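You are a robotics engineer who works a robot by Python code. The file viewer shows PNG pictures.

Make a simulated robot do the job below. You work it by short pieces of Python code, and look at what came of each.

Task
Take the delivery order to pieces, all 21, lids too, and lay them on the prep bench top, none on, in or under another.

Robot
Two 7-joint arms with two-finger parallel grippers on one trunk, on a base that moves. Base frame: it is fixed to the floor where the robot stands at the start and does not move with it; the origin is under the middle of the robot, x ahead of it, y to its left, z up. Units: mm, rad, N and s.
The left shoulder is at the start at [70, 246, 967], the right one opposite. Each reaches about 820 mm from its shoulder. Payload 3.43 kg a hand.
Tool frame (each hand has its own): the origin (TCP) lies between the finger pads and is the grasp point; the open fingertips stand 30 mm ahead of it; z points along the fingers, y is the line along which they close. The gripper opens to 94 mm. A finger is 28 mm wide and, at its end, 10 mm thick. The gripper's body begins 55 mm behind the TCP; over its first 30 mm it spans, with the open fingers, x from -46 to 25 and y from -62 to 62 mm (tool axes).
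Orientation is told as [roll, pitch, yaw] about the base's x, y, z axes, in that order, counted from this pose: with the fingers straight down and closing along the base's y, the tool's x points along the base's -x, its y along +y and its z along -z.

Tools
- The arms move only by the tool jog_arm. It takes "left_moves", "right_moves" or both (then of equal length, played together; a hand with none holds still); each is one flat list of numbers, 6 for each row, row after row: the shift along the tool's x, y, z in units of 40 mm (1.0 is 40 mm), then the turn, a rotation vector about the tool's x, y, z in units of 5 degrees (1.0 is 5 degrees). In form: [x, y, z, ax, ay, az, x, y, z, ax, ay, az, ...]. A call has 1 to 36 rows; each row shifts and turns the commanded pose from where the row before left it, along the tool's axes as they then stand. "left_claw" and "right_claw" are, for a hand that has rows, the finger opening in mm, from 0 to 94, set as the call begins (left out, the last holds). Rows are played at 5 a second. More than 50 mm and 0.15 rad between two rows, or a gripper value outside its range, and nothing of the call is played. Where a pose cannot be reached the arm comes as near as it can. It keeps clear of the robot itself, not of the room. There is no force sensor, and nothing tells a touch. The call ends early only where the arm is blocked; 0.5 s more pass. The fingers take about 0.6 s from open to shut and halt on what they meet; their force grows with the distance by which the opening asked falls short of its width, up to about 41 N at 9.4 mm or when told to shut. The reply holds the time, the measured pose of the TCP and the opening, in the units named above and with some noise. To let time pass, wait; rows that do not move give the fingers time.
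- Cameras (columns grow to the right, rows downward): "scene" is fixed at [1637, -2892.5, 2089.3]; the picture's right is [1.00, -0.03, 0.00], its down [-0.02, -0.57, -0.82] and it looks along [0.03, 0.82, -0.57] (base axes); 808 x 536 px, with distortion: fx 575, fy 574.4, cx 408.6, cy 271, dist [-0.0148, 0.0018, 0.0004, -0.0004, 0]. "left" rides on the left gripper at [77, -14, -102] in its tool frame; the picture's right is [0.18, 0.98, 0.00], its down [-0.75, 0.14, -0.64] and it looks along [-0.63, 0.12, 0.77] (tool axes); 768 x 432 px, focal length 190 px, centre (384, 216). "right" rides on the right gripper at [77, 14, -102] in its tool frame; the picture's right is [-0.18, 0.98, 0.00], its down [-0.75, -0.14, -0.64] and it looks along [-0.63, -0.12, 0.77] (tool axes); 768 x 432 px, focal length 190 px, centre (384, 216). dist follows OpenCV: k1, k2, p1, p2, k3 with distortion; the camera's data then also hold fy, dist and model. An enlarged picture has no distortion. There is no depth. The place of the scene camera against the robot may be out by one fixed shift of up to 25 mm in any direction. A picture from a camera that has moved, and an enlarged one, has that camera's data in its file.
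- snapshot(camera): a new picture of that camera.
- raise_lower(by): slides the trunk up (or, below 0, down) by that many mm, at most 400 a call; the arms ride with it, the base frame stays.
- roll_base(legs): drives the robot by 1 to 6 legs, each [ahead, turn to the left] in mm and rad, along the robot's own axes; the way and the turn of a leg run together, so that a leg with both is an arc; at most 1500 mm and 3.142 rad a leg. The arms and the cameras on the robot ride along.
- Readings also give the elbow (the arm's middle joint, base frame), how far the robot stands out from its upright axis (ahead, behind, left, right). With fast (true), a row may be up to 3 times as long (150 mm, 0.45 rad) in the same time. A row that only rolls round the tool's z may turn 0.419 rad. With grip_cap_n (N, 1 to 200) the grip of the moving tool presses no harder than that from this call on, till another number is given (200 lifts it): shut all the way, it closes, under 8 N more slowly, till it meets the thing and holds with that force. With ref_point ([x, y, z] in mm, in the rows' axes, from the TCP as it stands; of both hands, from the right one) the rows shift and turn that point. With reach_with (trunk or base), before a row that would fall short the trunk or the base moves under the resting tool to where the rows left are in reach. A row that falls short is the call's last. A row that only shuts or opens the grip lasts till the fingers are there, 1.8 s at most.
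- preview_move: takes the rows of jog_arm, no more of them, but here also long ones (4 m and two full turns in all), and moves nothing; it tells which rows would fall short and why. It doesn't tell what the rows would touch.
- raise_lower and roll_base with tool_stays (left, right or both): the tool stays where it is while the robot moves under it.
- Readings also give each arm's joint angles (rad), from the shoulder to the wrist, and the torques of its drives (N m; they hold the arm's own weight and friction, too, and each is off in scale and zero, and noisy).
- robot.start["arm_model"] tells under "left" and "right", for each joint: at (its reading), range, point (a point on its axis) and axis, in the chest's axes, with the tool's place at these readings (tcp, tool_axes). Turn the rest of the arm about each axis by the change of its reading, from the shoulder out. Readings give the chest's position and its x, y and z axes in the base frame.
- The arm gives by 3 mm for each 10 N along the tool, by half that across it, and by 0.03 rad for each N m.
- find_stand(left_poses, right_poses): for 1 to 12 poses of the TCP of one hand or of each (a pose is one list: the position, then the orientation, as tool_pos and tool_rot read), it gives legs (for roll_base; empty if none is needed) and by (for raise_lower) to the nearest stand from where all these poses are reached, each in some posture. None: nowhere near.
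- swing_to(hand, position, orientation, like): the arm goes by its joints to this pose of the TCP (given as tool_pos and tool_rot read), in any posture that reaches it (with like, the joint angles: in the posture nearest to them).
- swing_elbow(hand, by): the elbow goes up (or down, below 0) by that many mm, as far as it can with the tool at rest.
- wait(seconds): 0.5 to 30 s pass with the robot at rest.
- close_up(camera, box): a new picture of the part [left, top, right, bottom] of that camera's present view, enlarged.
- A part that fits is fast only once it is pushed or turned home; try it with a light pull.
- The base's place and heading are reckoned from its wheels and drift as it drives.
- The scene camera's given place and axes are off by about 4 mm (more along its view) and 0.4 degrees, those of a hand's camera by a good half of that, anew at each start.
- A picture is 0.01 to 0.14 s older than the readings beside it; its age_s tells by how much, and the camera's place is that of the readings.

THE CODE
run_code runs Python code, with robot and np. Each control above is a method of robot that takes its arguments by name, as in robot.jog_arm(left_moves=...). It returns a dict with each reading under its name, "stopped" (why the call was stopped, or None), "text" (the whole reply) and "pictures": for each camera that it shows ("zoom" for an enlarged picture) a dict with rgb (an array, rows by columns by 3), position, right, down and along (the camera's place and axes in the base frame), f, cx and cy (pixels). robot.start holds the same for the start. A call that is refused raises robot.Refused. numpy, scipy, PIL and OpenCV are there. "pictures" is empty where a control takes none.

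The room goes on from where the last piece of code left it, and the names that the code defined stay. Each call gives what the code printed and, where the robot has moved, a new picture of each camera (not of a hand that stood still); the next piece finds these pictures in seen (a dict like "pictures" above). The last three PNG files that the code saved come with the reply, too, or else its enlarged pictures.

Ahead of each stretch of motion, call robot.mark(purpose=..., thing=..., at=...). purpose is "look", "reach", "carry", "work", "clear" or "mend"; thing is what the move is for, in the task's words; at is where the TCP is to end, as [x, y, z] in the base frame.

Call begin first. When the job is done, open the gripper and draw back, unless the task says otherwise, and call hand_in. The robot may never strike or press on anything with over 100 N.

Request:
begin()

```text
The code runs in /workdir/runs/start0.
time_s: 0.0
left_tool_pos: [485.0, 329.8, 1144.3]
left_tool_rot: [0.001, 0.001, 0.001]
left_finger_gap: 94.1
left_joint angles: [2.897, 0.084, -0.141, 1.117, 0.737, -2.211, 0.616]
left_joint torques: [12.0, -2.34, -0.07, -5.43, -0.11, -0.03, 0.06]
left_elbow: [168.3, 275.7, 1238.8]
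right_tool_pos: [570.7, -138.9, 1126.5]
right_tool_rot: [-0.001, 0.0, -0.001]
right_finger_gap: 94.2
right_joint angles: [2.435, -0.096, 0.321, 0.492, 0.862, -2.532, 1.262]
right_joint torques: [15.23, 4.12, 1.01, -6.16, -0.06, 0.14, 0.02]
right_elbow: [277.9, -207.8, 1166.2]
trunk travel left (down, up): [-547.0, 293.0]
robot x, y, heading: [0.8, 2.7, -0.004]
stands out: [626.0, 272.0, 392.0, 309.0]
chest position: [-0.6, -0.7, 967.5]
chest axes: [[1.0, 0.0, -0.0001], [0.0, 1.0, -0.0001], [0.0001, 0.0001, 1.0]]
at 0 s; pictures: scene, right, left
```

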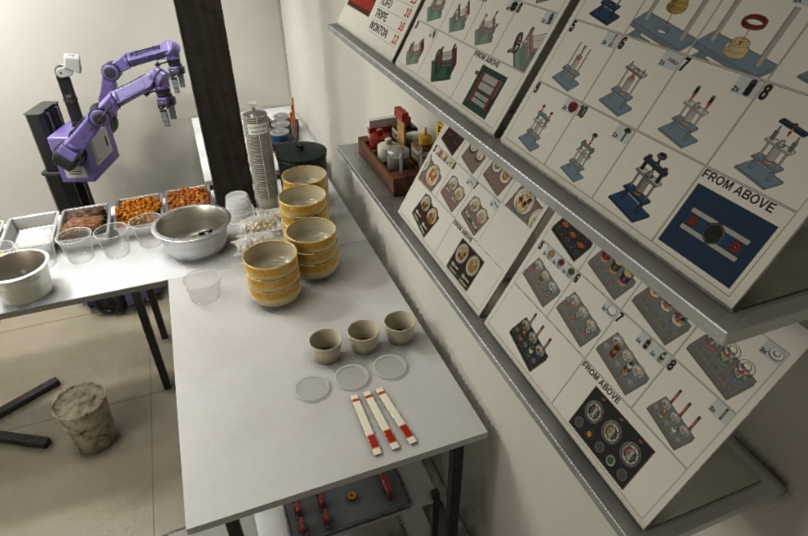

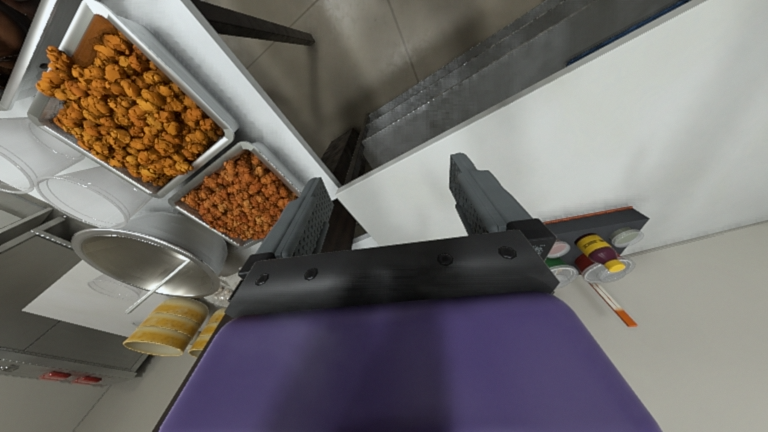

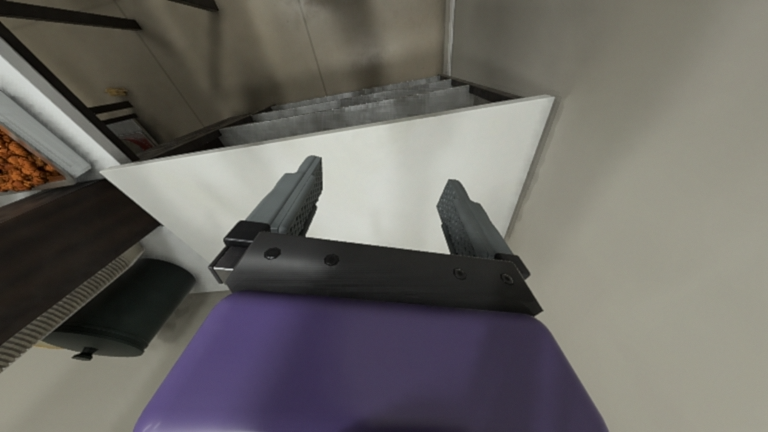

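```python
import numpy as np, cv2
from PIL import Image
print(robot.start.keys())
for k,v in robot.start['pictures'].items():
    print(k,{a:(b if a!='rgb' else b.shape) for a,b in v.items()})
print(robot.start['arm_model'])
r=robot.close_up(camera='scene',box=[220,70,355,160])
r=robot.close_up(camera='right',box=[520,180,690,340])
r=robot.close_up(camera='scene',box=[0,0,404,268])
```

```text
dict_keys(['stopped', 'text', 'time_s', 'left_tool_pos', 'left_tool_rot', 'left_finger_gap', 'left_joint angles', 'left_joint torques', 'left_elbow', 'right_tool_pos', 'right_tool_rot', 'right_finger_gap', 'right_joint angles', 'right_joint torques', 'right_elbow', 'trunk travel left (down, up)', 'robot x, y, heading', 'stands out', 'chest position', 'chest axes', 'pictures', 'arm_model'])
scene {'position': array([ 1637. , -2892.5,  2089.3]), 'right': array([ 0.9995, -0.0314,  0.    ]), 'down': array([-0.0179, -0.5703, -0.8212]), 'along': array([ 0.0258,  0.8208, -0.5706]), 'f': 575.0, 'cx': 408.6, 'cy': 271.0, 'fy': 574.4, 'dist': array([-0.0148,  0.0018,  0.0004, -0.0004,  0.    ]), 'model': 'radial', 'age_s': 0.066, 'rgb': (536, 808, 3)}
right {'position': array([ 494.6, -123.3, 1228.2]), 'right': array([ 1.845e-01,  9.828e-01, -5.000e-04]), 'down': array([ 0.7537, -0.1412,  0.6419]), 'along': array([ 0.6308, -0.1188, -0.7668]), 'f': 190.3, 'cx': 384.0, 'cy': 216.0, 'age_s': 0.049, 'rgb': (432, 768, 3)}
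left {'position': array([ 408.5,  315.6, 1247.6]), 'right': array([-1.822e-01,  9.833e-01,  8.000e-04]), 'down': array([0.7548, 0.1393, 0.641 ]), 'along': array([ 0.6301,  0.1174, -0.7676]), 'f': 190.3, 'cx': 384.0, 'cy': 216.0, 'age_s': 0.039, 'rgb': (432, 768, 3)}
{'left': {'at': [2.8976, 0.08395, -0.14155, 1.11736, 0.73618, -2.21133, 0.61645], 'range': [[-1.15192, 2.96706], [-0.40143, 2.56563], [-2.56563, 2.56563], [0.03491, 2.51327], [-2.86234, 2.86234], [-2.86234, 2.86234], [-3.00197, 3.00197]], 'point': [[69.9, 177.0, 0.1], [69.9, 246.2, 0.1], [90.8, 253.5, 84.1], [167.9, 274.7, 272.7], [265.3, 292.5, 322.9], [485.1, 329.6, 368.1], [485.2, 329.6, 313.1]], 'axis': [[0.0, -1.0, -0.0001], [-0.9704, 0.0, 0.2414], [-0.2406, -0.0839, -0.967], [-0.157, 0.9865, -0.0465], [-0.9664, -0.1631, -0.1984], [-0.5009, -0.7066, 0.4998], [-0.0004, -0.0002, 1.0]], 'slides': [False, False, False, False, False, False, False], 'tcp': [485.2, 329.7, 178.1], 'tool_axes': [[-1.0, 0.0, -0.0004], [0.0, 1.0, 0.0002], [0.0004, 0.0002, -1.0]]}, 'right': {'at': [2.43508, -0.09529, 0.32044, 0.49253, 0.86254, -2.53177, 1.26152], 'range': [[-1.15192, 2.96706], [-0.40143, 2.56563], [-2.56563, 2.56563], [0.03491, 2.51327], [-2.86234, 2.86234], [-2.86234, 2.86234], [-3.00197, 3.00197]], 'point': [[69.9, -177.1, 0.1], [69.9, -246.3, 0.1], [126.0, -238.1, 65.8], [277.8, -209.5, 200.4], [365.0, -191.5, 266.8], [570.0, -138.7, 349.9], [570.1, -138.7, 294.9]], 'axis': [[0.0, -1.0, -0.0001], [0.7607, 0.0, -0.6491], [0.6461, 0.0951, 0.7573], [-0.2983, 0.9448, 0.1358], [0.9015, 0.2321, 0.3652], [0.8251, -0.2639, -0.4995], [0.0008, 0.0001, -1.0]], 'slides': [False, False, False, False, False, False, False], 'tcp': [570.2, -138.7, 159.9], 'tool_axes': [[-1.0, 0.0004, -0.0008], [0.0004, 1.0, 0.0001], [0.0008, 0.0001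, -1.0]]}}
at 0 s; pictures: 002_zoom.png, 003_zoom.png, 004_zoom.png
```

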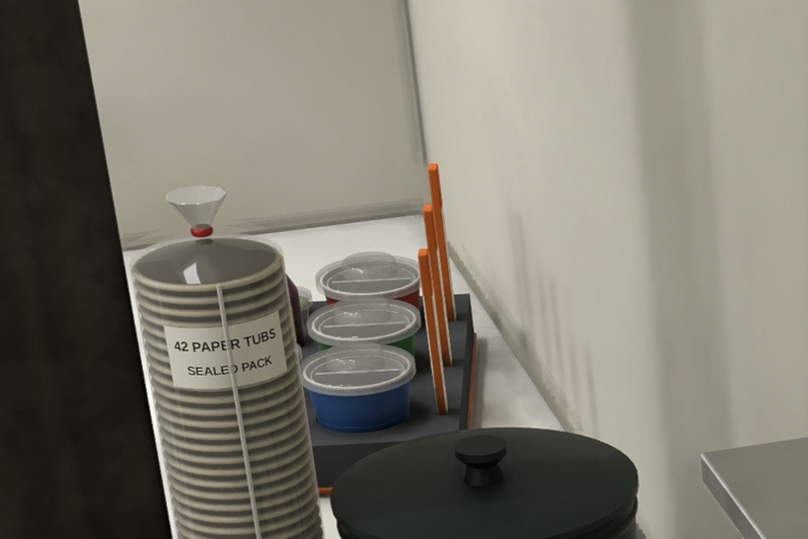

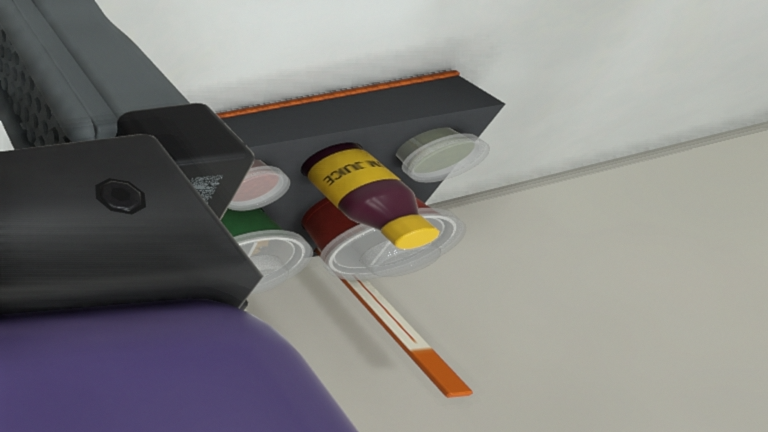

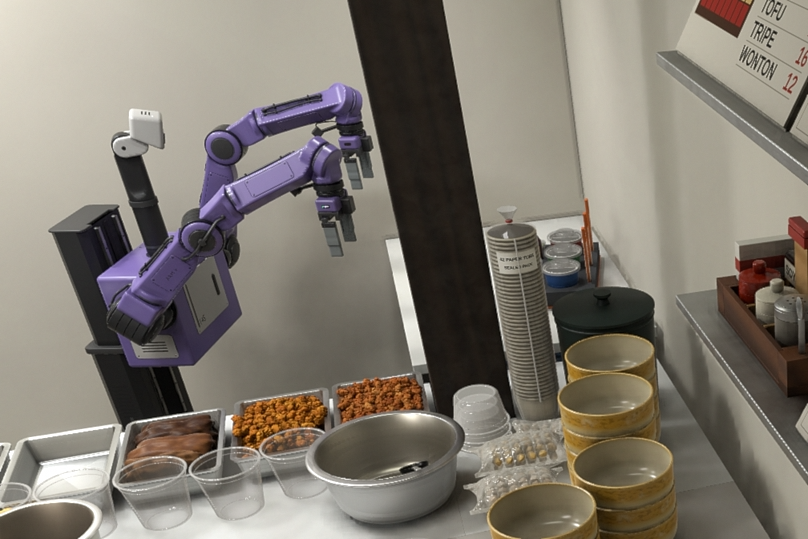

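```python
r=robot.close_up(camera='scene',box=[500,200,808,500])
r=robot.close_up(camera='scene',box=[510,205,660,320])
r=robot.close_up(camera='scene',box=[560,360,730,500])
```

```text
at 0 s; pictures: 005_zoom.png, 006_zoom.png, 007_zoom.png
```

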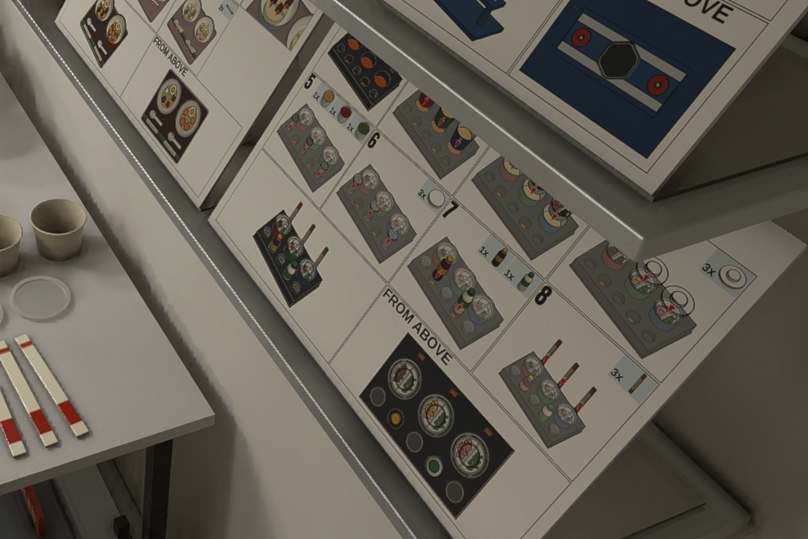

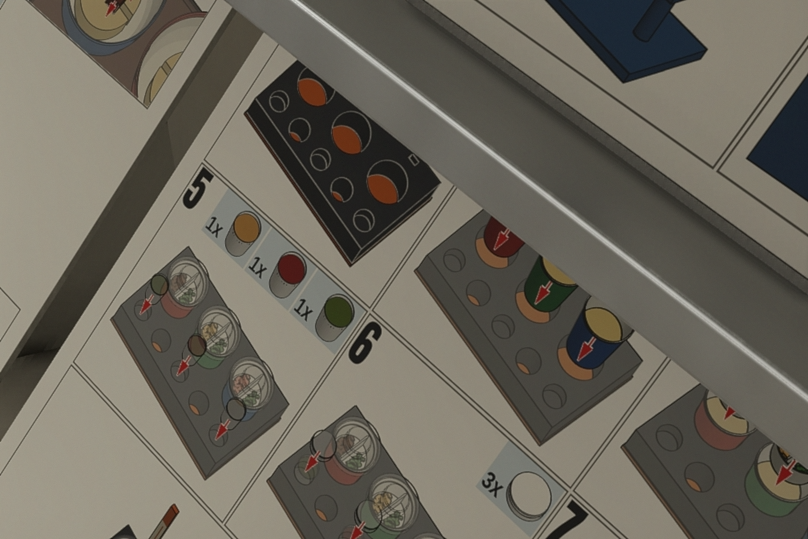

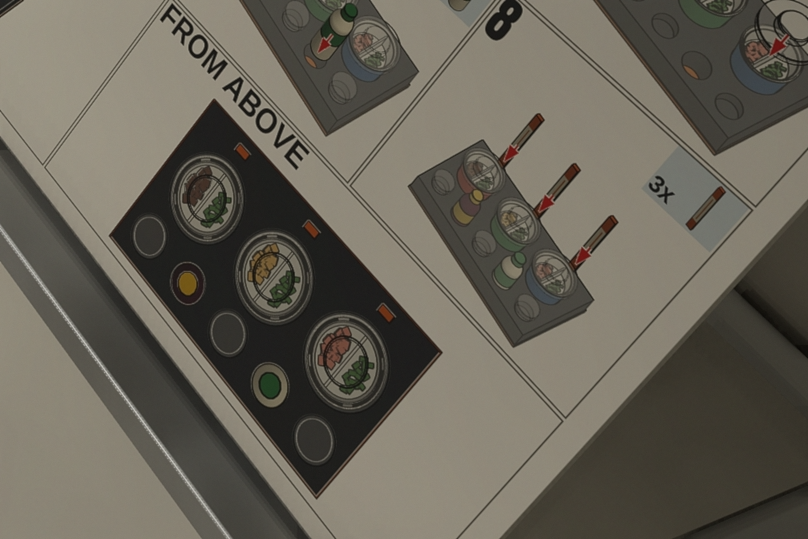

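```python
r=robot.close_up(camera='scene',box=[540,200,620,270])
r=robot.close_up(camera='scene',box=[620,260,808,380])
r=robot.close_up(camera='scene',box=[260,90,320,160])
```

```text
at 0 s; pictures: 008_zoom.png, 009_zoom.png, 010_zoom.png
```

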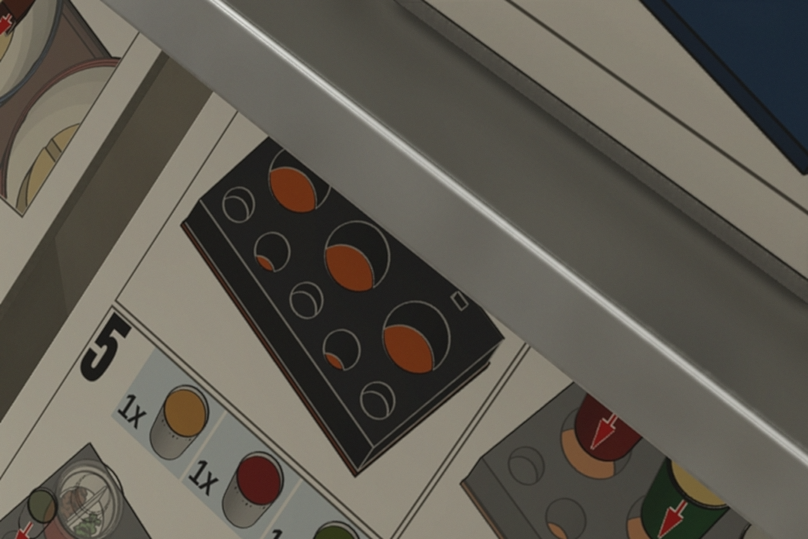

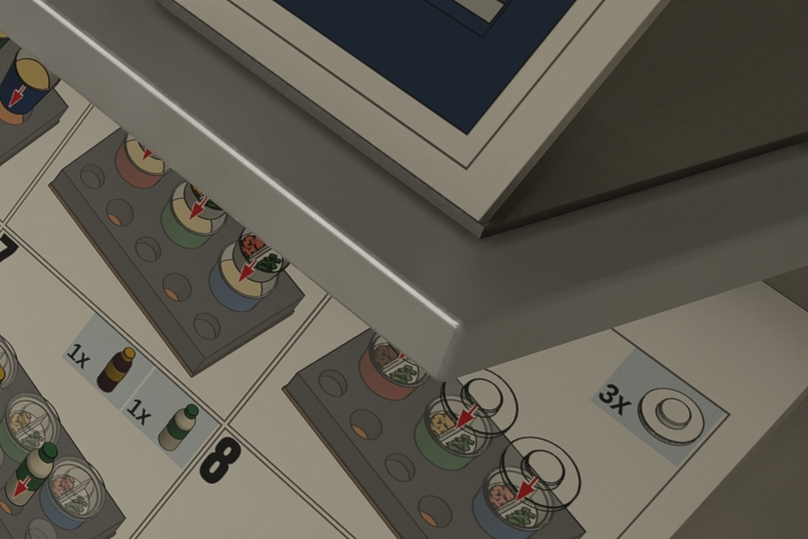

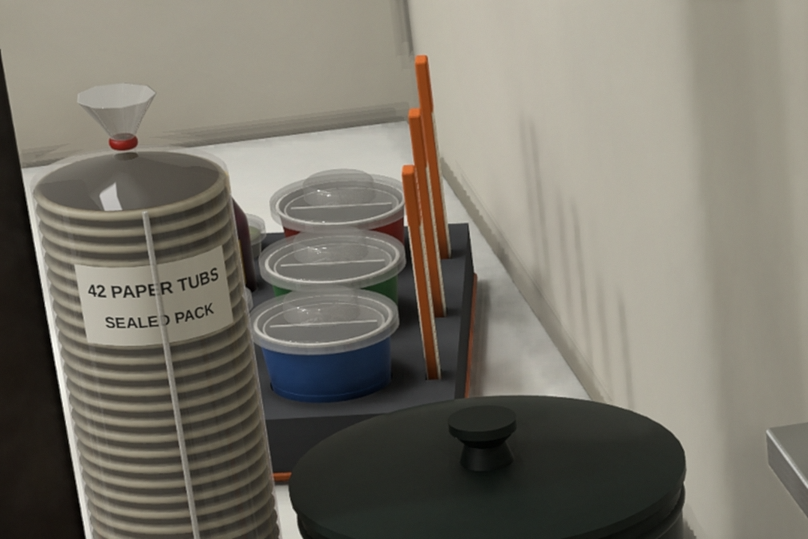

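```python
from scipy.spatial.transform import Rotation as Rot
np.set_printoptions(precision=1,suppress=True,linewidth=160)
def ray(p,u,v):
    fy=p.get('fy',p['f'])
    if 'dist' in p and p['dist'] is not None:
        K=np.array([[p['f'],0,p['cx']],[0,fy,p['cy']],[0,0,1]])
        x,y=cv2.undistortPoints(np.array([[[u,v]]],float),K,np.array(p['dist'],float))[0,0]
    else:
        x,y=(u-p['cx'])/p['f'],(v-p['cy'])/fy
    d=x*np.array(p['right'])+y*np.array(p['down'])+np.array(p['along'])
    return np.array(p['position'],float),d/np.linalg.norm(d)
def proj(p,X):
    X=np.atleast_2d(np.array(X,float))-p['position']
    z=X@p['along'];x=X@p['right']/z;y=X@p['down']/z
    if 'dist' in p and p['dist'] is not None:
        k1,k2,p1,p2,k3=p['dist'];r2=x*x+y*y;s=1+k1*r2+k2*r2*r2+k3*r2**3
        x,y=x*s+2*p1*x*y+p2*(r2+2*x*x),y*s+p1*(r2+2*y*y)+2*p2*x*y
    return np.c_[x*p['f']+p['cx'],y*p.get('fy',p['f'])+p['cy']]
def onz(p,u,v,z):
    o,d=ray(p,u,v);return o+d*(z-o[2])/d[2]
def tri(*obs):
    A=np.zeros((3,3));b=np.zeros(3);R=[]
    for p,u,v in obs:
        o,d=ray(p,u,v);M=np.eye(3)-np.outer(d,d);A+=M;b+=M@o;R.append((M,o))
    X=np.linalg.solve(A,b)
    return X,[round(float(np.linalg.norm(M@(X-o))),1) for M,o in R]
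S0=robot.start['pictures']
def zoom(cam,box):
    return robot.close_up(camera=cam,box=box)['pictures']['zoom']
print(tri((S0['left'],101,171),(S0['right'],337,190)))
print(tri((S0['left'],555,96),(S0['scene'],191,119)))
zr=zoom('right',[520,180,690,340]);zs=zoom('scene',[220,70,355,160]);zs2=zoom('scene',[160,90,330,200])
print({k:v for k,v in zr.items() if k!='rgb'})
print('stick top',tri((zr,459,394),(zs,433,165)))
print('carrier corner',tri((zr,505,104),(zs,433,165)))
```

```text
(array([ 712.6, -273.9,  852.3]), [5.1, 5.1])
(array([396.8, 634.6, 830.3]), [9.7, 9.7])
{'position': array([ 494.6, -123.3, 1228.2]), 'right': array([ 0.2,  1. , -0. ]), 'down': array([ 0.8, -0.1,  0.6]), 'along': array([ 0.6, -0.1, -0.8]), 'f': 513.9, 'cx': -212.7, 'cy': 97.2, 'age_s': 0.049}
stick top (array([1080. ,  361. , 1046.5]), [4.3, 4.3])
carrier corner (array([1011.7,  592.1,  885. ]), [82.2, 82.2])
at 0 s; pictures: 011_zoom.png, 012_zoom.png, 013_zoom.png
```

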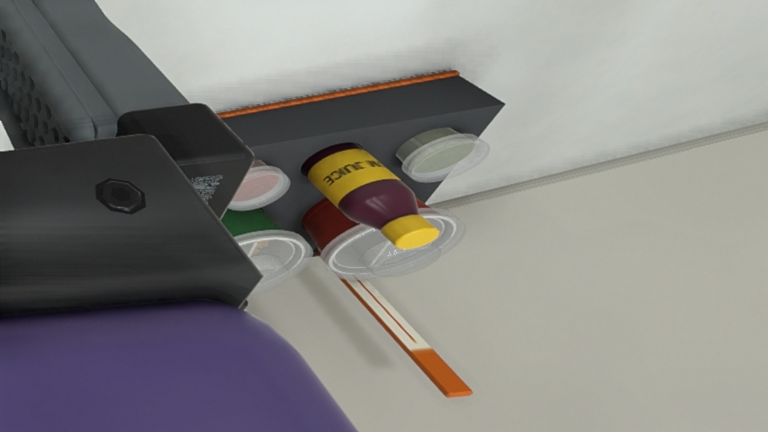

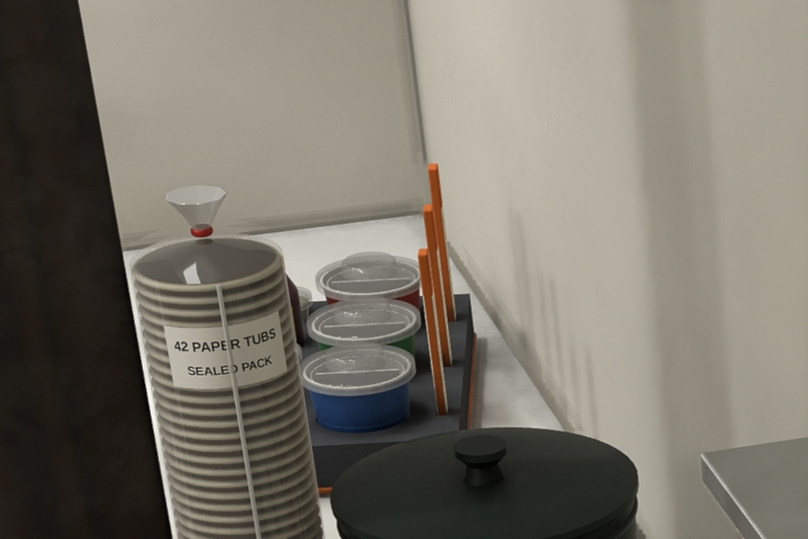

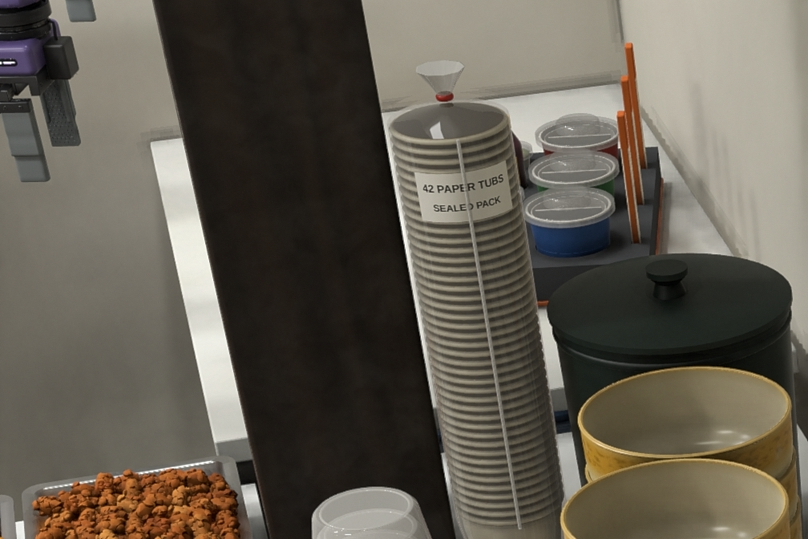

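```python
for z in (840,850,860):
    print(z)
    print(' L near-right corner',onz(S0['left'],101,171,z),' R',onz(S0['right'],337,190,z),' S',onz(zs2,215,442,z))
    print(' L near-left corner',onz(S0['left'],555,96,z),' S',onz(zs2,151,141,z))
    print(' S far-left',onz(zs2,619,85,z), 'S back edge',onz(zs2,735,255,z),' R back edge',onz(zr,767,125,z),onz(zr,440,203,z))
    print(' L right side',onz(S0['left'],160,222,z),' L left side',onz(S0['left'],510,240,z))
    print(' R front edge',onz(S0['right'],700,1,z),onz(S0['right'],500,104,z))
    print(' carrier base R',onz(zr,459,73,z),onz(zr,220,115,z),' S',onz(zs,477,335,z),onz(zs,470,428,z),onz(zs,320,493,z))
for z in (890,900,910):
    print(z,'carrier top',onz(zr,505,104,z),onz(zr,240,150,z),onz(zs,470,294,z),onz(zs,458,425,z))
for z in (940,950,960):
    print(z,'lids',onz(zr,393,243,z),onz(zs,368,276,z),onz(zs,364,318,z),onz(zs,358,366,z))
print(tri((zr,412,232),(zs,270,270)))
z1=zoom('left',[60,80,300,300]);z2=zoom('right',[280,120,440,280]);z3=zoom('right',[545,215,645,295])
```

```text
840
 L near-right corner [ 728.5 -294.6  840. ]  R [ 713.7 -278.8  840. ]  S [ 715.4 -289.2  840. ]
 L near-left corner [405.2 633.4 840. ]  S [400.1 612.3 840. ]
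 S far-left [982.1 813.5 840. ] S back edge [1203.9  199.9  840. ]  R back edge [1036.5  802.   840. ] [1118.1  549.1  840. ]
 L right side [ 881.5 -248.5  840. ]  L left side [767.6 782.5 840. ]
 R front edge [516.9 311.7 840. ] [596.2  67.7 840. ]
 carrier base R [901.7 447.3 840. ] [917.9 243.4 840. ]  S [1088.4  451.7  840. ] [1112.   207.2  840. ] [994.5  56.7 840. ]
850
 L near-right corner [ 720.7 -279.6  850. ]  R [ 708.1 -274.8  850. ]  S [ 722.8 -310.   850. ]
 L near-left corner [405.2 625.6 850. ]  S [410.  584.3 850. ]
 S far-left [987.4 783.8 850. ] S back edge [1207.4  175.1  850. ]  R back edge [1022.6  778.1  850. ] [1102.   531.8  850. ]
 L right side [ 869.9 -234.7  850. ]  L left side [758.8 771.  850. ]
 R front edge [516.3 300.5 850. ] [593.6  62.8 850. ]
 carrier base R [891.2 432.6 850. ] [906.9 234.  850. ]  S [1092.8  424.9  850. ] [1116.2  182.4  850. ] [999.7  33.1 850. ]
860
 L near-right corner [ 712.8 -264.7  860. ]  R [ 702.4 -270.8  860. ]  S [ 730.2 -330.9  860. ]
 L near-left corner [405.3 617.8 860. ]  S [419.9 556.2 860. ]
 S far-left [992.6 754.1 860. ] S back edge [1210.9  150.4  860. ]  R back edge [1008.6  754.3  860. ] [1086.   514.5  860. ]
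 L right side [ 858.3 -220.8  860. ]  L left side [750.  759.6 860. ]
 R front edge [515.7 289.3 860. ] [591.   57.9 860. ]
 carrier base R [880.7 417.9 860. ] [896.  224.6 860. ]  S [1097.2  398.1  860. ] [1120.4  157.6  860. ] [1004.8    9.5  860. ]
890 carrier top [894.9 434.5 890. ] [914.5 229.9 890. ] [1089.4  431.1  890. ] [1121.2   90.6  890. ]
900 carrier top [883.1 418.  900. ] [902.1 219.5 900. ] [1093.9  403.4  900. ] [1125.5   65.8  900. ]
910 carrier top [871.3 401.5 910. ] [889.7 209.  910. ] [1098.5  375.6  910. ] [1129.8   40.9  910. ]
940 lids [1017.6  368.9  940. ] [1007.5  345.1  940. ] [1020.8  231.5  940. ] [1033.8  109.3  940. ]
950 lids [999.4 351.8 950. ] [1013.   316.9  950. ] [1026.2  204.3  950. ] [1039.    83.2  950. ]
960 lids [981.3 334.7 960. ] [1018.5  288.7  960. ] [1031.5  177.1  960. ] [1044.3   57.1  960. ]
(array([926.6, 301.1, 972.6]), [9.7, 9.7])
at 0 s; pictures: 014_zoom.png, 015_zoom.png, 016_zoom.png
```

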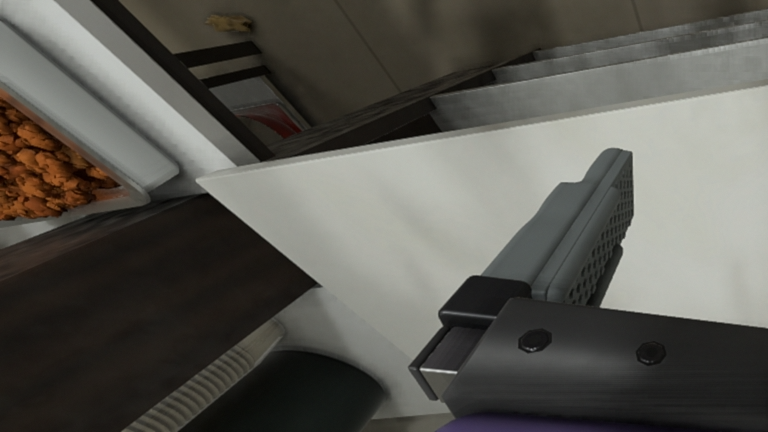

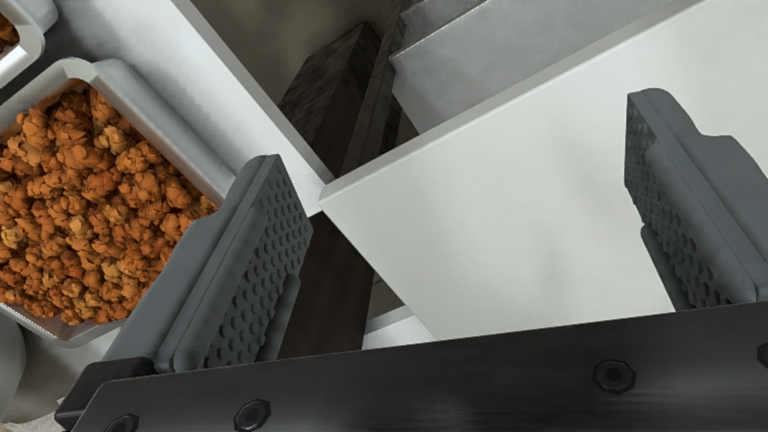

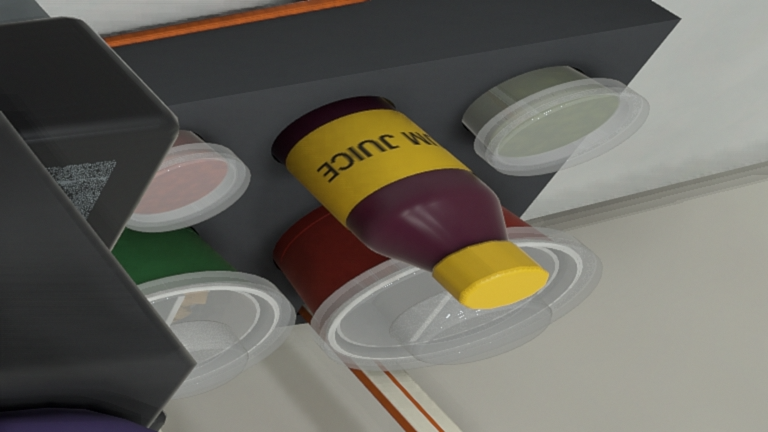

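```python
zb=zoom('scene',[60,250,210,350])
zb2=zoom('left',[0,0,500,170])
zb3=zoom('right',[200,0,700,190])
print(proj(zb,[[0,0,0],[300,0,0],[300,-250,0],[300,250,0],[-272,-250,0],[0,-250,0]]))
print(robot.start['text'])
```

```text
[[365.2 197.1]
 [629.1 192.3]
 [559.8 328.7]
 [690.7  70.9]
 [ 24.1 339.1]
 [279.4 334.1]]
time_s: 0.0
left_tool_pos: [485.0, 329.8, 1144.3]
left_tool_rot: [0.001, 0.001, 0.001]
left_finger_gap: 94.1
left_joint angles: [2.897, 0.084, -0.141, 1.117, 0.737, -2.211, 0.616]
left_joint torques: [12.0, -2.34, -0.07, -5.43, -0.11, -0.03, 0.06]
left_elbow: [168.3, 275.7, 1238.8]
right_tool_pos: [570.7, -138.9, 1126.5]
right_tool_rot: [-0.001, 0.0, -0.001]
right_finger_gap: 94.2
right_joint angles: [2.435, -0.096, 0.321, 0.492, 0.862, -2.532, 1.262]
right_joint torques: [15.23, 4.12, 1.01, -6.16, -0.06, 0.14, 0.02]
right_elbow: [277.9, -207.8, 1166.2]
trunk travel left (down, up): [-547.0, 293.0]
robot x, y, heading: [0.8, 2.7, -0.004]
stands out: [626.0, 272.0, 392.0, 309.0]
chest position: [-0.6, -0.7, 967.5]
chest axes: [[1.0, 0.0, -0.0001], [0.0, 1.0, -0.0001], [0.0001, 0.0001, 1.0]]
at 0 s; pictures: 017_zoom.png, 018_zoom.png, 019_zoom.png
```

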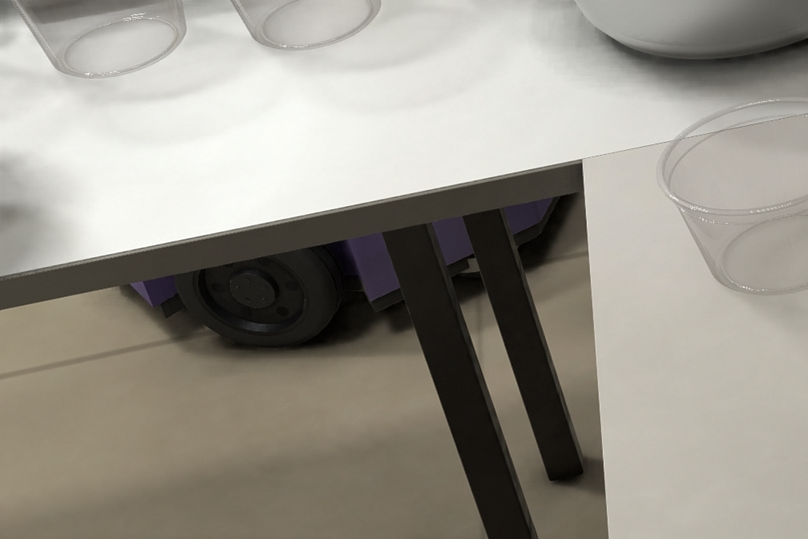

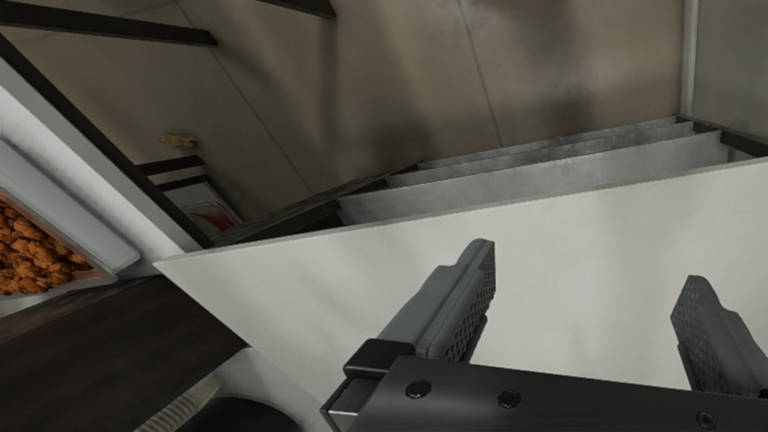

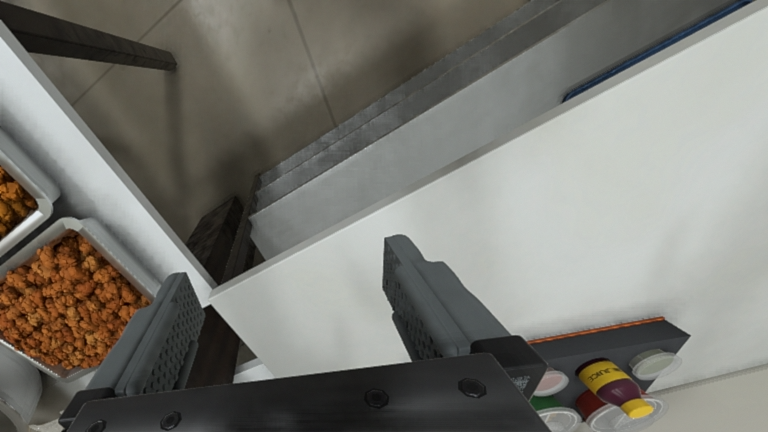

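```python
for z in (20,40):
  print([onz(zb,u,v,z) for u,v in [(375,311),(470,272),(520,250),(545,232),(562,200),(165,318),(128,290)]])
C0=np.array([712,-278.]);ang0=np.radians(18.8);U=np.array([np.cos(ang0),np.sin(ang0)]);V=np.array([-U[1],U[0]])
def uv(X): d=np.array(X[:2])-C0; return np.array([d@U,d@V])
def xy(u,v): return C0+u*U+v*V
print('leg',uv(onz(zb3,258,178,0)),uv(onz(zb2,418,162,0)), 'counter leg',uv(onz(zb3,175,66,0)),uv(onz(zb2,215,40,0)))
print('low shelf',[uv(onz(zb3,400,103,z)) for z in (50,100,150,200)])
print('left wall',uv(onz(zb2,690,115,0)),uv(onz(zb2,695,0,0)))
print('counter edge',[uv(onz(zb3,u,v,800)) for u,v in[(0,20),(213,290)]])
AM=robot.start['arm_model']
def rotv(a,t):
    a=np.array(a,float);a/=np.linalg.norm(a);K=np.array([[0,-a[2],a[1]],[a[2],0,-a[0]],[-a[1],a[0],0]])
    return np.eye(3)+np.sin(t)*K+(1-np.cos(t))*K@K
def fk(h,q,full=False):
    m=AM[h];R=np.eye(3);t=np.zeros(3);P=[];A=[]
    for i in range(7):
        p=np.array(m['point'][i]);a=np.array(m['axis'][i]);P.append(R@p+t);A.append(R@a/np.linalg.norm(a))
        Ri=rotv(a,q[i]-m['at'][i]);t=t+R@(p-Ri@p);R=R@Ri
    T=R@np.array(m['tcp'])+t;Rt=R@np.array(m['tool_axes']).T
    return (T,Rt,np.array(P),np.array(A)) if full else (T,Rt)
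for h in('left','right'):
    T,Rt,P,A=fk(h,robot.start[h+'_joint angles'],True);print(T,Rt.round(3),P)
    print(np.linalg.norm(P[3]-P[1]),np.linalg.norm(P[5]-P[3]),np.linalg.norm(T-P[5]),np.degrees(np.arccos(A[4]@A[5])),np.degrees(np.arccos(A[5]@A[6])))
```

```text
[array([ 103.3, -238.3,   20. ]), array([ 182.4, -171.9,   20. ]), array([ 224.3, -133.3,   20. ]), array([ 241.3, -100.7,   20. ]), array([241.1, -40.3,  20. ]), array([-118.5, -243.4,   20. ]), array([-179.6, -192.6,   20. ])]
[array([ 118.2, -263.9,   40. ]), array([ 196.5, -198.2,   40. ]), array([ 237.9, -160. ,   40. ]), array([ 254.8, -127.6,   40. ]), array([254.6, -67.8,  40. ]), array([-101.6, -269. ,   40. ]), array([-162.1, -218.7,   40. ])]
leg [28.7  4.2] [22.5 -6.3] counter leg [-364.6  -50.8] [-369.7 -447.1]
low shelf [array([ 60.6, 521.7]), array([ 51.4, 508.7]), array([ 42.2, 495.8]), array([ 33.1, 482.8])]
left wall [ 25.  990.9] [-242.7  985.8]
counter edge [array([-341.5,   -6.6]), array([ 16.8, -17.6])]
[485.4 329.3 178. ] [[-1.  0.  0.]
 [ 0.  1. -0.]
 [-0. -0. -1.]] [[ 69.9 177.    0.1]
 [ 69.9 246.2   0.1]
 [ 90.9 253.5  84.1]
 [168.1 274.7 272.6]
 [265.5 292.5 322.8]
 [485.3 329.5 368. ]
 [485.4 329.4 313. ]]
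291.07904359082977 335.7543893389239 190.0000526436533 59.98765870937968 59.990371435835876
[ 570.2 -138.4  160. ] [[-1.  0.  0.]
 [ 0.  1. -0.]
 [-0. -0. -1.]] [[  69.9 -177.1    0.1]
 [  69.9 -246.3    0.1]
 [ 126.  -238.    65.8]
 [ 277.8 -209.3  200.4]
 [ 365.  -191.2  266.8]
 [ 569.9 -138.2  350. ]
 [ 570.  -138.3  295. ]]
291.0270398939721 335.77332999831566 190.00010526110788 59.98744351724973 59.99006465105631
at 0 s; pictures: none, as the robot has not moved
```

```python
from scipy.optimize import least_squares
R0=np.diag([-1.,1,-1])
def rpy2R(r): return Rot.from_euler('xyz',r).as_matrix()@R0
def R2rpy(R): return Rot.from_matrix(R@R0).as_euler('xyz')
def Rz(a): return rotv([0,0,1],a)
def ori(yaw,tilt=0,spin=0):
    # degrees; tilt>0: fingers point forward along yaw
    return Rz(np.radians(yaw))@rotv([0,1,0],-np.radians(tilt))@R0@Rz(np.radians(spin))
def ik(h,p,R,q0,w=3.0):
    rg=np.array(AM[h]['range']);lo=rg[:,0]+.03;hi=rg[:,1]-.03
    q0=np.clip(q0,lo+1e-4,hi-1e-4)
    def f(q):
        T,Rt=fk(h,q);return np.r_[T-p,300*Rot.from_matrix(Rt@R.T).as_rotvec(),w*(q-q0)*0.3]
    s=least_squares(f,q0,bounds=(lo,hi),max_nfev=60)
    return s.x,np.linalg.norm(s.fun[:6])
def tochest(st,p,R):
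    x,y,hd,z=st;Q=Rz(-hd);return Q@(np.array(p,float)-[x,y,z]),Q@R
ql=np.array(robot.start['left_joint angles']);qr=np.array(robot.start['right_joint angles'])
for hb,v0 in((-30,430),(-35,420),(-40,430)):
  for zc in (1100,1160):
    st=(*xy(-285,v0),np.radians(hb+18.8),zc);out=[]
    for nm,p,R in [('red',(1010,335,1050),ori(5)),('redlow',(1010,335,930),ori(5)),('blue',(1036,100,1030),ori(5)),('bluelow',(1036,55,930),ori(5)),
        ('st1',(1060,350,1035),ori(5,70)),('st3',(1085,110,1035),ori(5,70)),('st3up',(1085,110,1110),ori(5,70)),
        ('p1',(*xy(80,100),880),ori(-20)),('p2',(*xy(80,400),880),ori(-20)),('p3',(*xy(80,600),880),ori(10)),('p4',(*xy(80,850),880),ori(40)),('p5',(*xy(250,850),880),ori(40)),('p6',(*xy(450,780),880),ori(30)),('p7',(*xy(220,120),880),ori(-10))]:
        q,e=ik('left',*tochest(st,p,R),ql);out.append(f'{nm}:{e:.0f}')
    print(hb,v0,zc,np.round(st,2),' '.join(out))
```

```text
-30 430 1100 [ 303.6   37.2   -0.2 1100. ] red:0 redlow:0 blue:19 bluelow:21 st1:0 st3:0 st3up:0 p1:0 p2:0 p3:65 p4:0 p5:0 p6:0 p7:0
-30 430 1160 [ 303.6   37.2   -0.2 1160. ] red:0 redlow:0 blue:12 bluelow:21 st1:0 st3:0 st3up:0 p1:0 p2:0 p3:51 p4:0 p5:0 p6:0 p7:0
-35 420 1100 [ 306.9   27.8   -0.3 1100. ] red:0 redlow:0 blue:0 bluelow:0 st1:0 st3:0 st3up:0 p1:0 p2:11 p3:77 p4:0 p5:0 p6:0 p7:0
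-35 420 1160 [ 306.9   27.8   -0.3 1160. ] red:0 redlow:0 blue:0 bluelow:0 st1:0 st3:0 st3up:0 p1:0 p2:0 p3:61 p4:0 p5:0 p6:0 p7:0
-40 430 1100 [ 303.6   37.2   -0.4 1100. ] red:0 redlow:0 blue:0 bluelow:0 st1:0 st3:0 st3up:0 p1:0 p2:23 p3:87 p4:0 p5:0 p6:0 p7:0
-40 430 1160 [ 303.6   37.2   -0.4 1160. ] red:0 redlow:0 blue:0 bluelow:0 st1:0 st3:0 st3up:0 p1:0 p2:11 p3:71 p4:0 p5:0 p6:0 p7:0
at 0 s; pictures: none, as the robot has not moved
```

```python
st=(*xy(-288,425),np.radians(-35+18.8),1127);print(st)
for p in [(570,-139,1126),(570,-139,1050),(*xy(-30,160),1126),(*xy(-30,160),1060),(*xy(20,150),1100)]:
  for yw in (0,-16):
    q,e=ik('right',*tochest(st,p,ori(yw)),qr);T,Rt,P,A=fk('right',q,True)
    El=Rz(st[2])@P[3]+[st[0],st[1],st[3]]
    print(np.round(p),yw,round(e,1),q.round(2).tolist(),uv(El),El[2])
# legs
def sim(legs,s=(0.8,2.7,-0.004)):
    x,y,h=s;out=[]
    for a,t in legs:
        for i in range(20):
            x+=a/20*np.cos(h+t/40);y+=a/20*np.sin(h+t/40);h+=t/20;out.append((x,y,h))
    return np.array(out)
for legs in ([[305,-0.279]],[[308,0.15],[0,-0.429]],[[180,0.25],[130,-0.529]]):
    o=sim(legs);print(legs,o[-1].round(3).tolist(),uv(o[-1]))
```

```text
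(np.float64(302.4020926137122), np.float64(31.51341532278383), np.float64(-0.2827433388230814), 1127)
[ 570 -139 1126] 0 0.0 [2.94, 0.54, 0.93, 2.19, -0.05, -1.56, 1.27] [-388.4   37.3] 1378.3988442544573
[ 570 -139 1126] -16 0.0 [2.94, 0.54, 0.93, 2.19, -0.05, -1.56, 1.55] [-388.4   37.3] 1378.3993288123584
[ 570 -139 1050] 0 0.0 [2.94, 0.41, 0.79, 2.33, -0.18, -1.21, 1.11] [-365.7   59.7] 1390.5565703666489
[ 570 -139 1050] -16 0.0 [2.94, 0.41, 0.79, 2.33, -0.18, -1.21, 1.39] [-365.7   59.7] 1390.5572364162713
[ 632. -136. 1126.] 0 0.0 [2.94, 0.3, 0.77, 1.99, 0.04, -1.47, 1.02] [-346.2   83.8] 1399.4089361104393
[ 632. -136. 1126.] -16 0.0 [2.94, 0.3, 0.77, 1.99, 0.04, -1.47, 1.3] [-346.2   83.8] 1399.409504850391
[ 632. -136. 1060.] 0 0.0 [2.94, 0.17, 0.66, 2.1, 0.01, -1.18, 0.85] [-323.8  110.1] 1404.6604422995056
[ 632. -136. 1060.] -16 0.0 [2.94, 0.17, 0.66, 2.1, 0.01, -1.18, 1.13] [-323.8  110.1] 1404.6608131447606
[ 683. -130. 1100.] 0 0.0 [2.93, 0.02, 0.6, 1.84, 0.22, -1.34, 0.74] [-295.4  142.3] 1404.8825554124055
[ 683. -130. 1100.] -16 0.0 [2.94, 0.0, 0.58, 1.84, 0.25, -1.34, 1.0] [-295.2  148.1] 1405.619840686551
[[305, -0.279]] [301.689, -40.776, -0.283] [-312.   356.8]
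[[308, 0.15], [0, -0.429]] [307.737, 24.529, -0.283] [-285.2  416.7]
[[180, 0.25], [130, -0.529]] [307.491, 21.994, -0.283] [-286.3  414.3]
at 0 s; pictures: none, as the robot has not moved
```

```python
legs=[[176,0.28],[129,-0.559]]
o=sim(legs);print(o[-1],uv(o[-1]))
robot.mark(purpose='reach',thing='delivery order',at=[862,210,1144])
r=robot.raise_lower(by=160,tool_stays='both');print(r['text'])
PIC={}
PIC['l0']=robot.snapshot(camera='left')['pictures']['left']
r=robot.roll_base(legs=legs,tool_stays='right');print(r['text'])
```

```text
[301.9  26.   -0.3] [-290.2  420. ]
time_s: 2.9
left_tool_pos: [485.2, 330.7, 1142.8]
left_tool_rot: [0.001, 0.001, 0.001]
left_finger_gap: 94.1
left_joint angles: [2.92, 0.07, -0.175, 1.632, 0.414, -1.522, 0.269]
left_joint torques: [11.85, -2.95, -0.39, -5.7, -0.2, 0.05, 0.01]
left_elbow: [164.4, 271.9, 1400.4]
right_tool_pos: [570.9, -138.7, 1126.2]
right_tool_rot: [-0.001, 0.0, -0.001]
right_finger_gap: 94.2
right_joint angles: [2.587, -0.08, 0.222, 1.222, 0.436, -1.628, 0.73]
right_joint torques: [14.03, 4.1, 0.27, -6.92, -0.15, 0.21, -0.05]
right_elbow: [247.7, -213.5, 1356.8]
trunk travel left (down, up): [-707.0, 133.0]
robot x, y, heading: [0.8, 2.7, -0.004]
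stands out: [630.0, 272.0, 392.0, 309.0]
chest position: [0.7, -0.0, 1126.0]
chest axes: [[1.0, 0.0, -0.0002], [0.0, 1.0, 0.0], [0.0002, 0.0, 1.0]]
time_s: 5.3
left_tool_pos: [516.2, 387.7, 1144.1]
left_tool_rot: [-0.001, 0.001, 0.117]
left_finger_gap: 94.1
left_joint angles: [2.92, 0.07, -0.175, 1.63, 0.415, -1.525, 0.272]
left_joint torques: [11.63, -2.32, 0.02, -6.03, -0.24, -0.07, 0.04]
left_elbow: [202.0, 292.9, 1400.3]
right_tool_pos: [571.2, -138.1, 1125.7]
right_tool_rot: [0.004, -0.004, 0.004]
right_finger_gap: 94.2
right_joint angles: [2.934, 0.019, 0.145, 1.719, 0.365, -1.44, 0.679]
right_joint torques: [10.69, 3.32, 0.43, -6.61, -0.13, 0.04, 0.01]
right_elbow: [257.3, -223.3, 1404.5]
trunk travel left (down, up): [-706.0, 134.0]
robot x, y, heading: [71.8, 0.9, 0.111]
stands out: [537.0, 272.0, 392.0, 309.0]
chest position: [72.5, 3.0, 1127.2]
chest axes: [[0.9936, 0.1132, 0.0], [-0.1132, 0.9936, 0.0], [0.0, 0.0, 1.0]]
cut short: leg 1
at 5 s; pictures: scene, left
```

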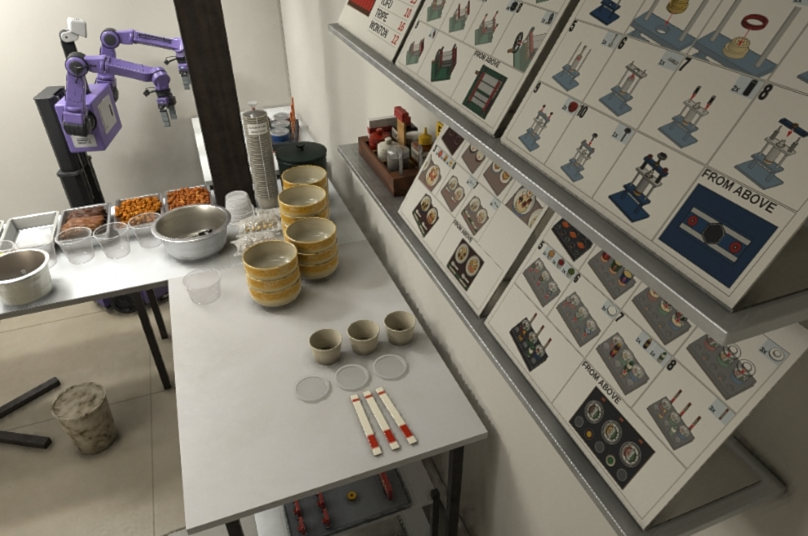

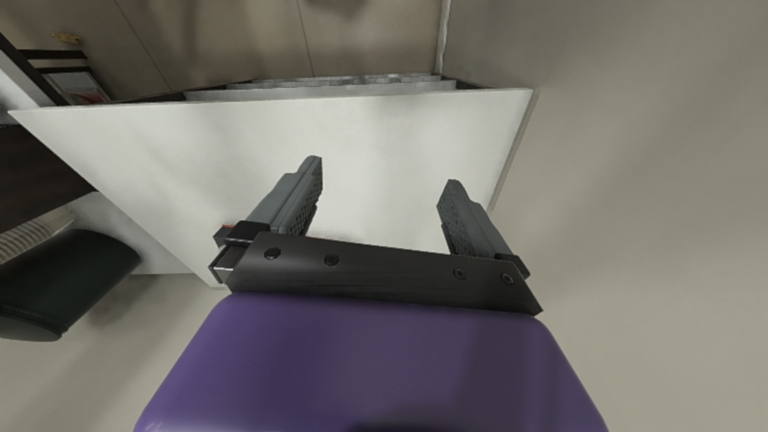

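```python
from scipy.spatial.transform import Slerp
LAST={'r':r}
PIC['l1']=seen['left']
def meas(h):
    r=LAST['r'];return np.array(r[h+'_tool_pos'],float),rpy2R(r[h+'_tool_rot'])
CMD={}
def sync(h): CMD[h]=meas(h)
def rows_from(start,poses):
    p,R=start;rows=[]
    for p2,R2 in poses:
        rows+=list(R.T@(p2-p)/40)+list(np.degrees(Rot.from_matrix(R.T@R2).as_rotvec())/5);p,R=p2,R2
    return [float(x) for x in rows]
def path(start,wps,step=42,astep=0.13,blend=25,slow_end=0,end_step=10,slow_start=0,start_step=12):
    # wps: list of (pos,R); rounded corners; returns poses, one for each row
    P=[np.array(start[0],float)]+[np.array(w[0],float) for w in wps];Rs=[start[1]]+[w[1] for w in wps]
    k=step/astep;S=[0]
    for i in range(1,len(P)):
        S.append(S[-1]+max(np.linalg.norm(P[i]-P[i-1]),k*Rot.from_matrix(Rs[i-1].T@Rs[i]).magnitude(),1e-3))
    S=np.array(S);L=S[-1];sl=Slerp(S,Rot.from_matrix(np.array(Rs)));P=np.array(P)
    lin=lambda s:np.array([np.interp(s,S,P[:,j]) for j in range(3)])
    def pos(s):
        for i in range(1,len(S)-1):
            b=min(blend,(S[i]-S[i-1])/2,(S[i+1]-S[i])/2)
            if abs(s-S[i])<b:
                t=(s-S[i]+b)/(2*b);return (1-t)**2*lin(S[i]-b)+2*t*(1-t)*P[i]+t*t*lin(S[i]+b)
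        return lin(s)
    ss=np.linspace(0,L,600)
    v=np.minimum(step,np.minimum(np.sqrt(start_step**2+2*16*np.maximum(ss-slow_start,0)),np.sqrt(end_step**2+2*14*np.maximum(L-ss-slow_end,0))))
    t=np.r_[0,np.cumsum(np.diff(ss)/(0.5*(v[1:]+v[:-1])))];n=max(1,int(np.ceil(t[-1]-1e-6)))
    sv=np.interp(np.linspace(0,t[-1],n+1)[1:],t,ss)
    return [(pos(s),sl([min(s,L)]).as_matrix()[0]) for s in sv]
def show(r,h):
    print(f"t={r['time_s']} {h} pos",np.array(r[h+'_tool_pos']),'rot',np.degrees(r[h+'_tool_rot']),'gap',r[h+'_finger_gap'],'q',r[h+'_joint angles'],'stop',r['stopped'],'chest z',r['chest position'][2])
def prev(h,wps,start=None,**kw):
    ps=path(start or CMD[h],wps,**kw)
    return robot.preview_move(**{h+'_moves':rows_from(start or CMD[h],ps[:36])})['text'],len(ps)
class Stop(Exception): pass
def play(h,ps,claw=None,cap=None,quiet=False):
    for i in range(0,len(ps),36):
        part=ps[i:i+36];a={h+'_moves':rows_from(CMD[h],part)}
        if claw is not None:a[h+'_claw']=float(claw)
        if cap is not None:a['grip_cap_n']=cap
        r=robot.jog_arm(**a);LAST['r']=r;CMD[h]=part[-1]
        p,R=meas(h);e=np.linalg.norm(p-CMD[h][0]);ea=np.degrees(Rot.from_matrix(R.T@CMD[h][1]).magnitude())
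        if r['stopped'] or e>6 or ea>2.5:
            print(r['text']);raise Stop(f'off by {e:.1f} mm {ea:.1f} deg; {r["stopped"]}')
    if not quiet: show(r,h);print('   err',p-CMD[h][0],round(ea,2))
    return r
def go(h,wps,claw=None,cap=None,quiet=False,**kw): return play(h,path(CMD[h],wps,**kw),claw,cap,quiet)
def grip(h,claw,cap=None,quiet=False): return play(h,[CMD[h]],claw,cap,quiet)
def base2w(x,y,z):
    bx,by,hd=LAST['r']['robot x, y, heading'];return Rz(hd)@np.array([x,y,z])+[bx,by,0]
sync('left');sync('right')
for loc,z in (((430,-20),1100),((440,-10),1070),((420,-40),1060)):
    print(prev('right',[(base2w(*loc,z),ori(6.4))]))
```

```text
('every row is in reach', 6)
('every row is in reach', 7)
('every row is in reach', 6)
at 5 s; pictures: scene
```

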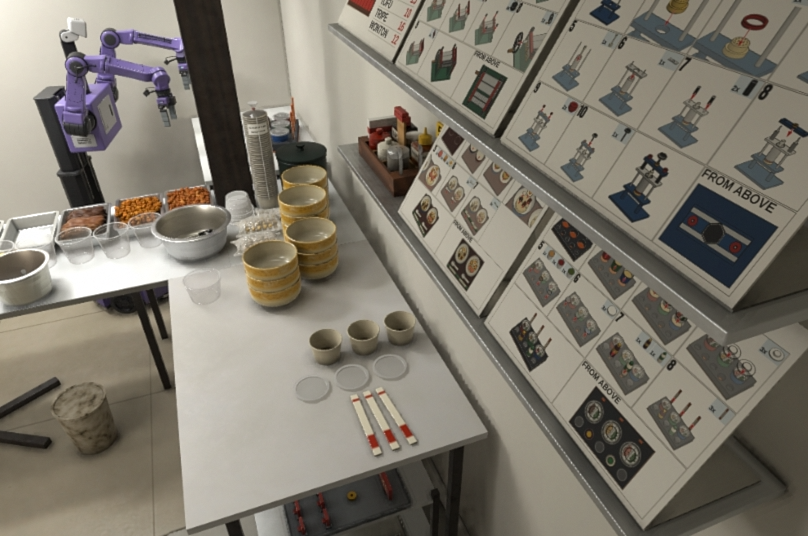

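```python
legs=[[122,0.14],[110,-0.534]]
o=sim(legs,LAST['r']['robot x, y, heading']);print(o[-1],uv(o[-1]))
tp=base2w(410,-40,1075)
robot.mark(purpose='clear',thing='right hand, away from the pillar',at=tp.tolist())
go('right',[(tp,ori(6.4))])
robot.mark(purpose='reach',thing='delivery order',at=[860,207,1144])
r=robot.roll_base(legs=legs);LAST['r']=r;print(r['text']);sync('left');sync('right')
```

```text
[300.4  21.1  -0.3] [-293.3  415.8]
t=7.1 right pos [ 481.9    7.1 1077. ] rot [-0.2 -0.3  6.2] gap 94.2 q [2.896, 0.005, 0.609, 1.88, 0.18, -1.253, 1.028] stop None chest z 1127.6
   err [-1.8  0.5  2. ] 0.37
time_s: 10.3
left_tool_pos: [858.6, 203.9, 1143.2]
left_tool_rot: [0.0, 0.004, -0.286]
left_finger_gap: 94.1
left_joint angles: [2.922, 0.07, -0.173, 1.634, 0.414, -1.522, 0.269]
left_joint torques: [12.83, -2.87, -0.23, -5.64, -0.07, -0.1, 0.1]
left_elbow: [529.2, 241.2, 1403.7]
right_tool_pos: [679.5, -133.3, 1076.8]
right_tool_rot: [0.002, -0.003, -0.289]
right_finger_gap: 94.2
right_joint angles: [2.897, 0.007, 0.609, 1.881, 0.18, -1.255, 1.026]
right_joint torques: [8.57, 6.67, 1.31, -6.33, -0.02, 0.08, -0.01]
right_elbow: [392.3, -242.6, 1401.7]
trunk travel left (down, up): [-707.0, 133.0]
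robot x, y, heading: [301.0, 26.7, -0.289]
stands out: [536.0, 272.0, 392.0, 312.0]
chest position: [299.6, 24.6, 1126.2]
chest axes: [[0.9594, -0.2822, -0.0008], [0.2822, 0.9594, 0.0004], [0.0007, -0.0006, 1.0]]
at 10 s; pictures: scene, right, left
```

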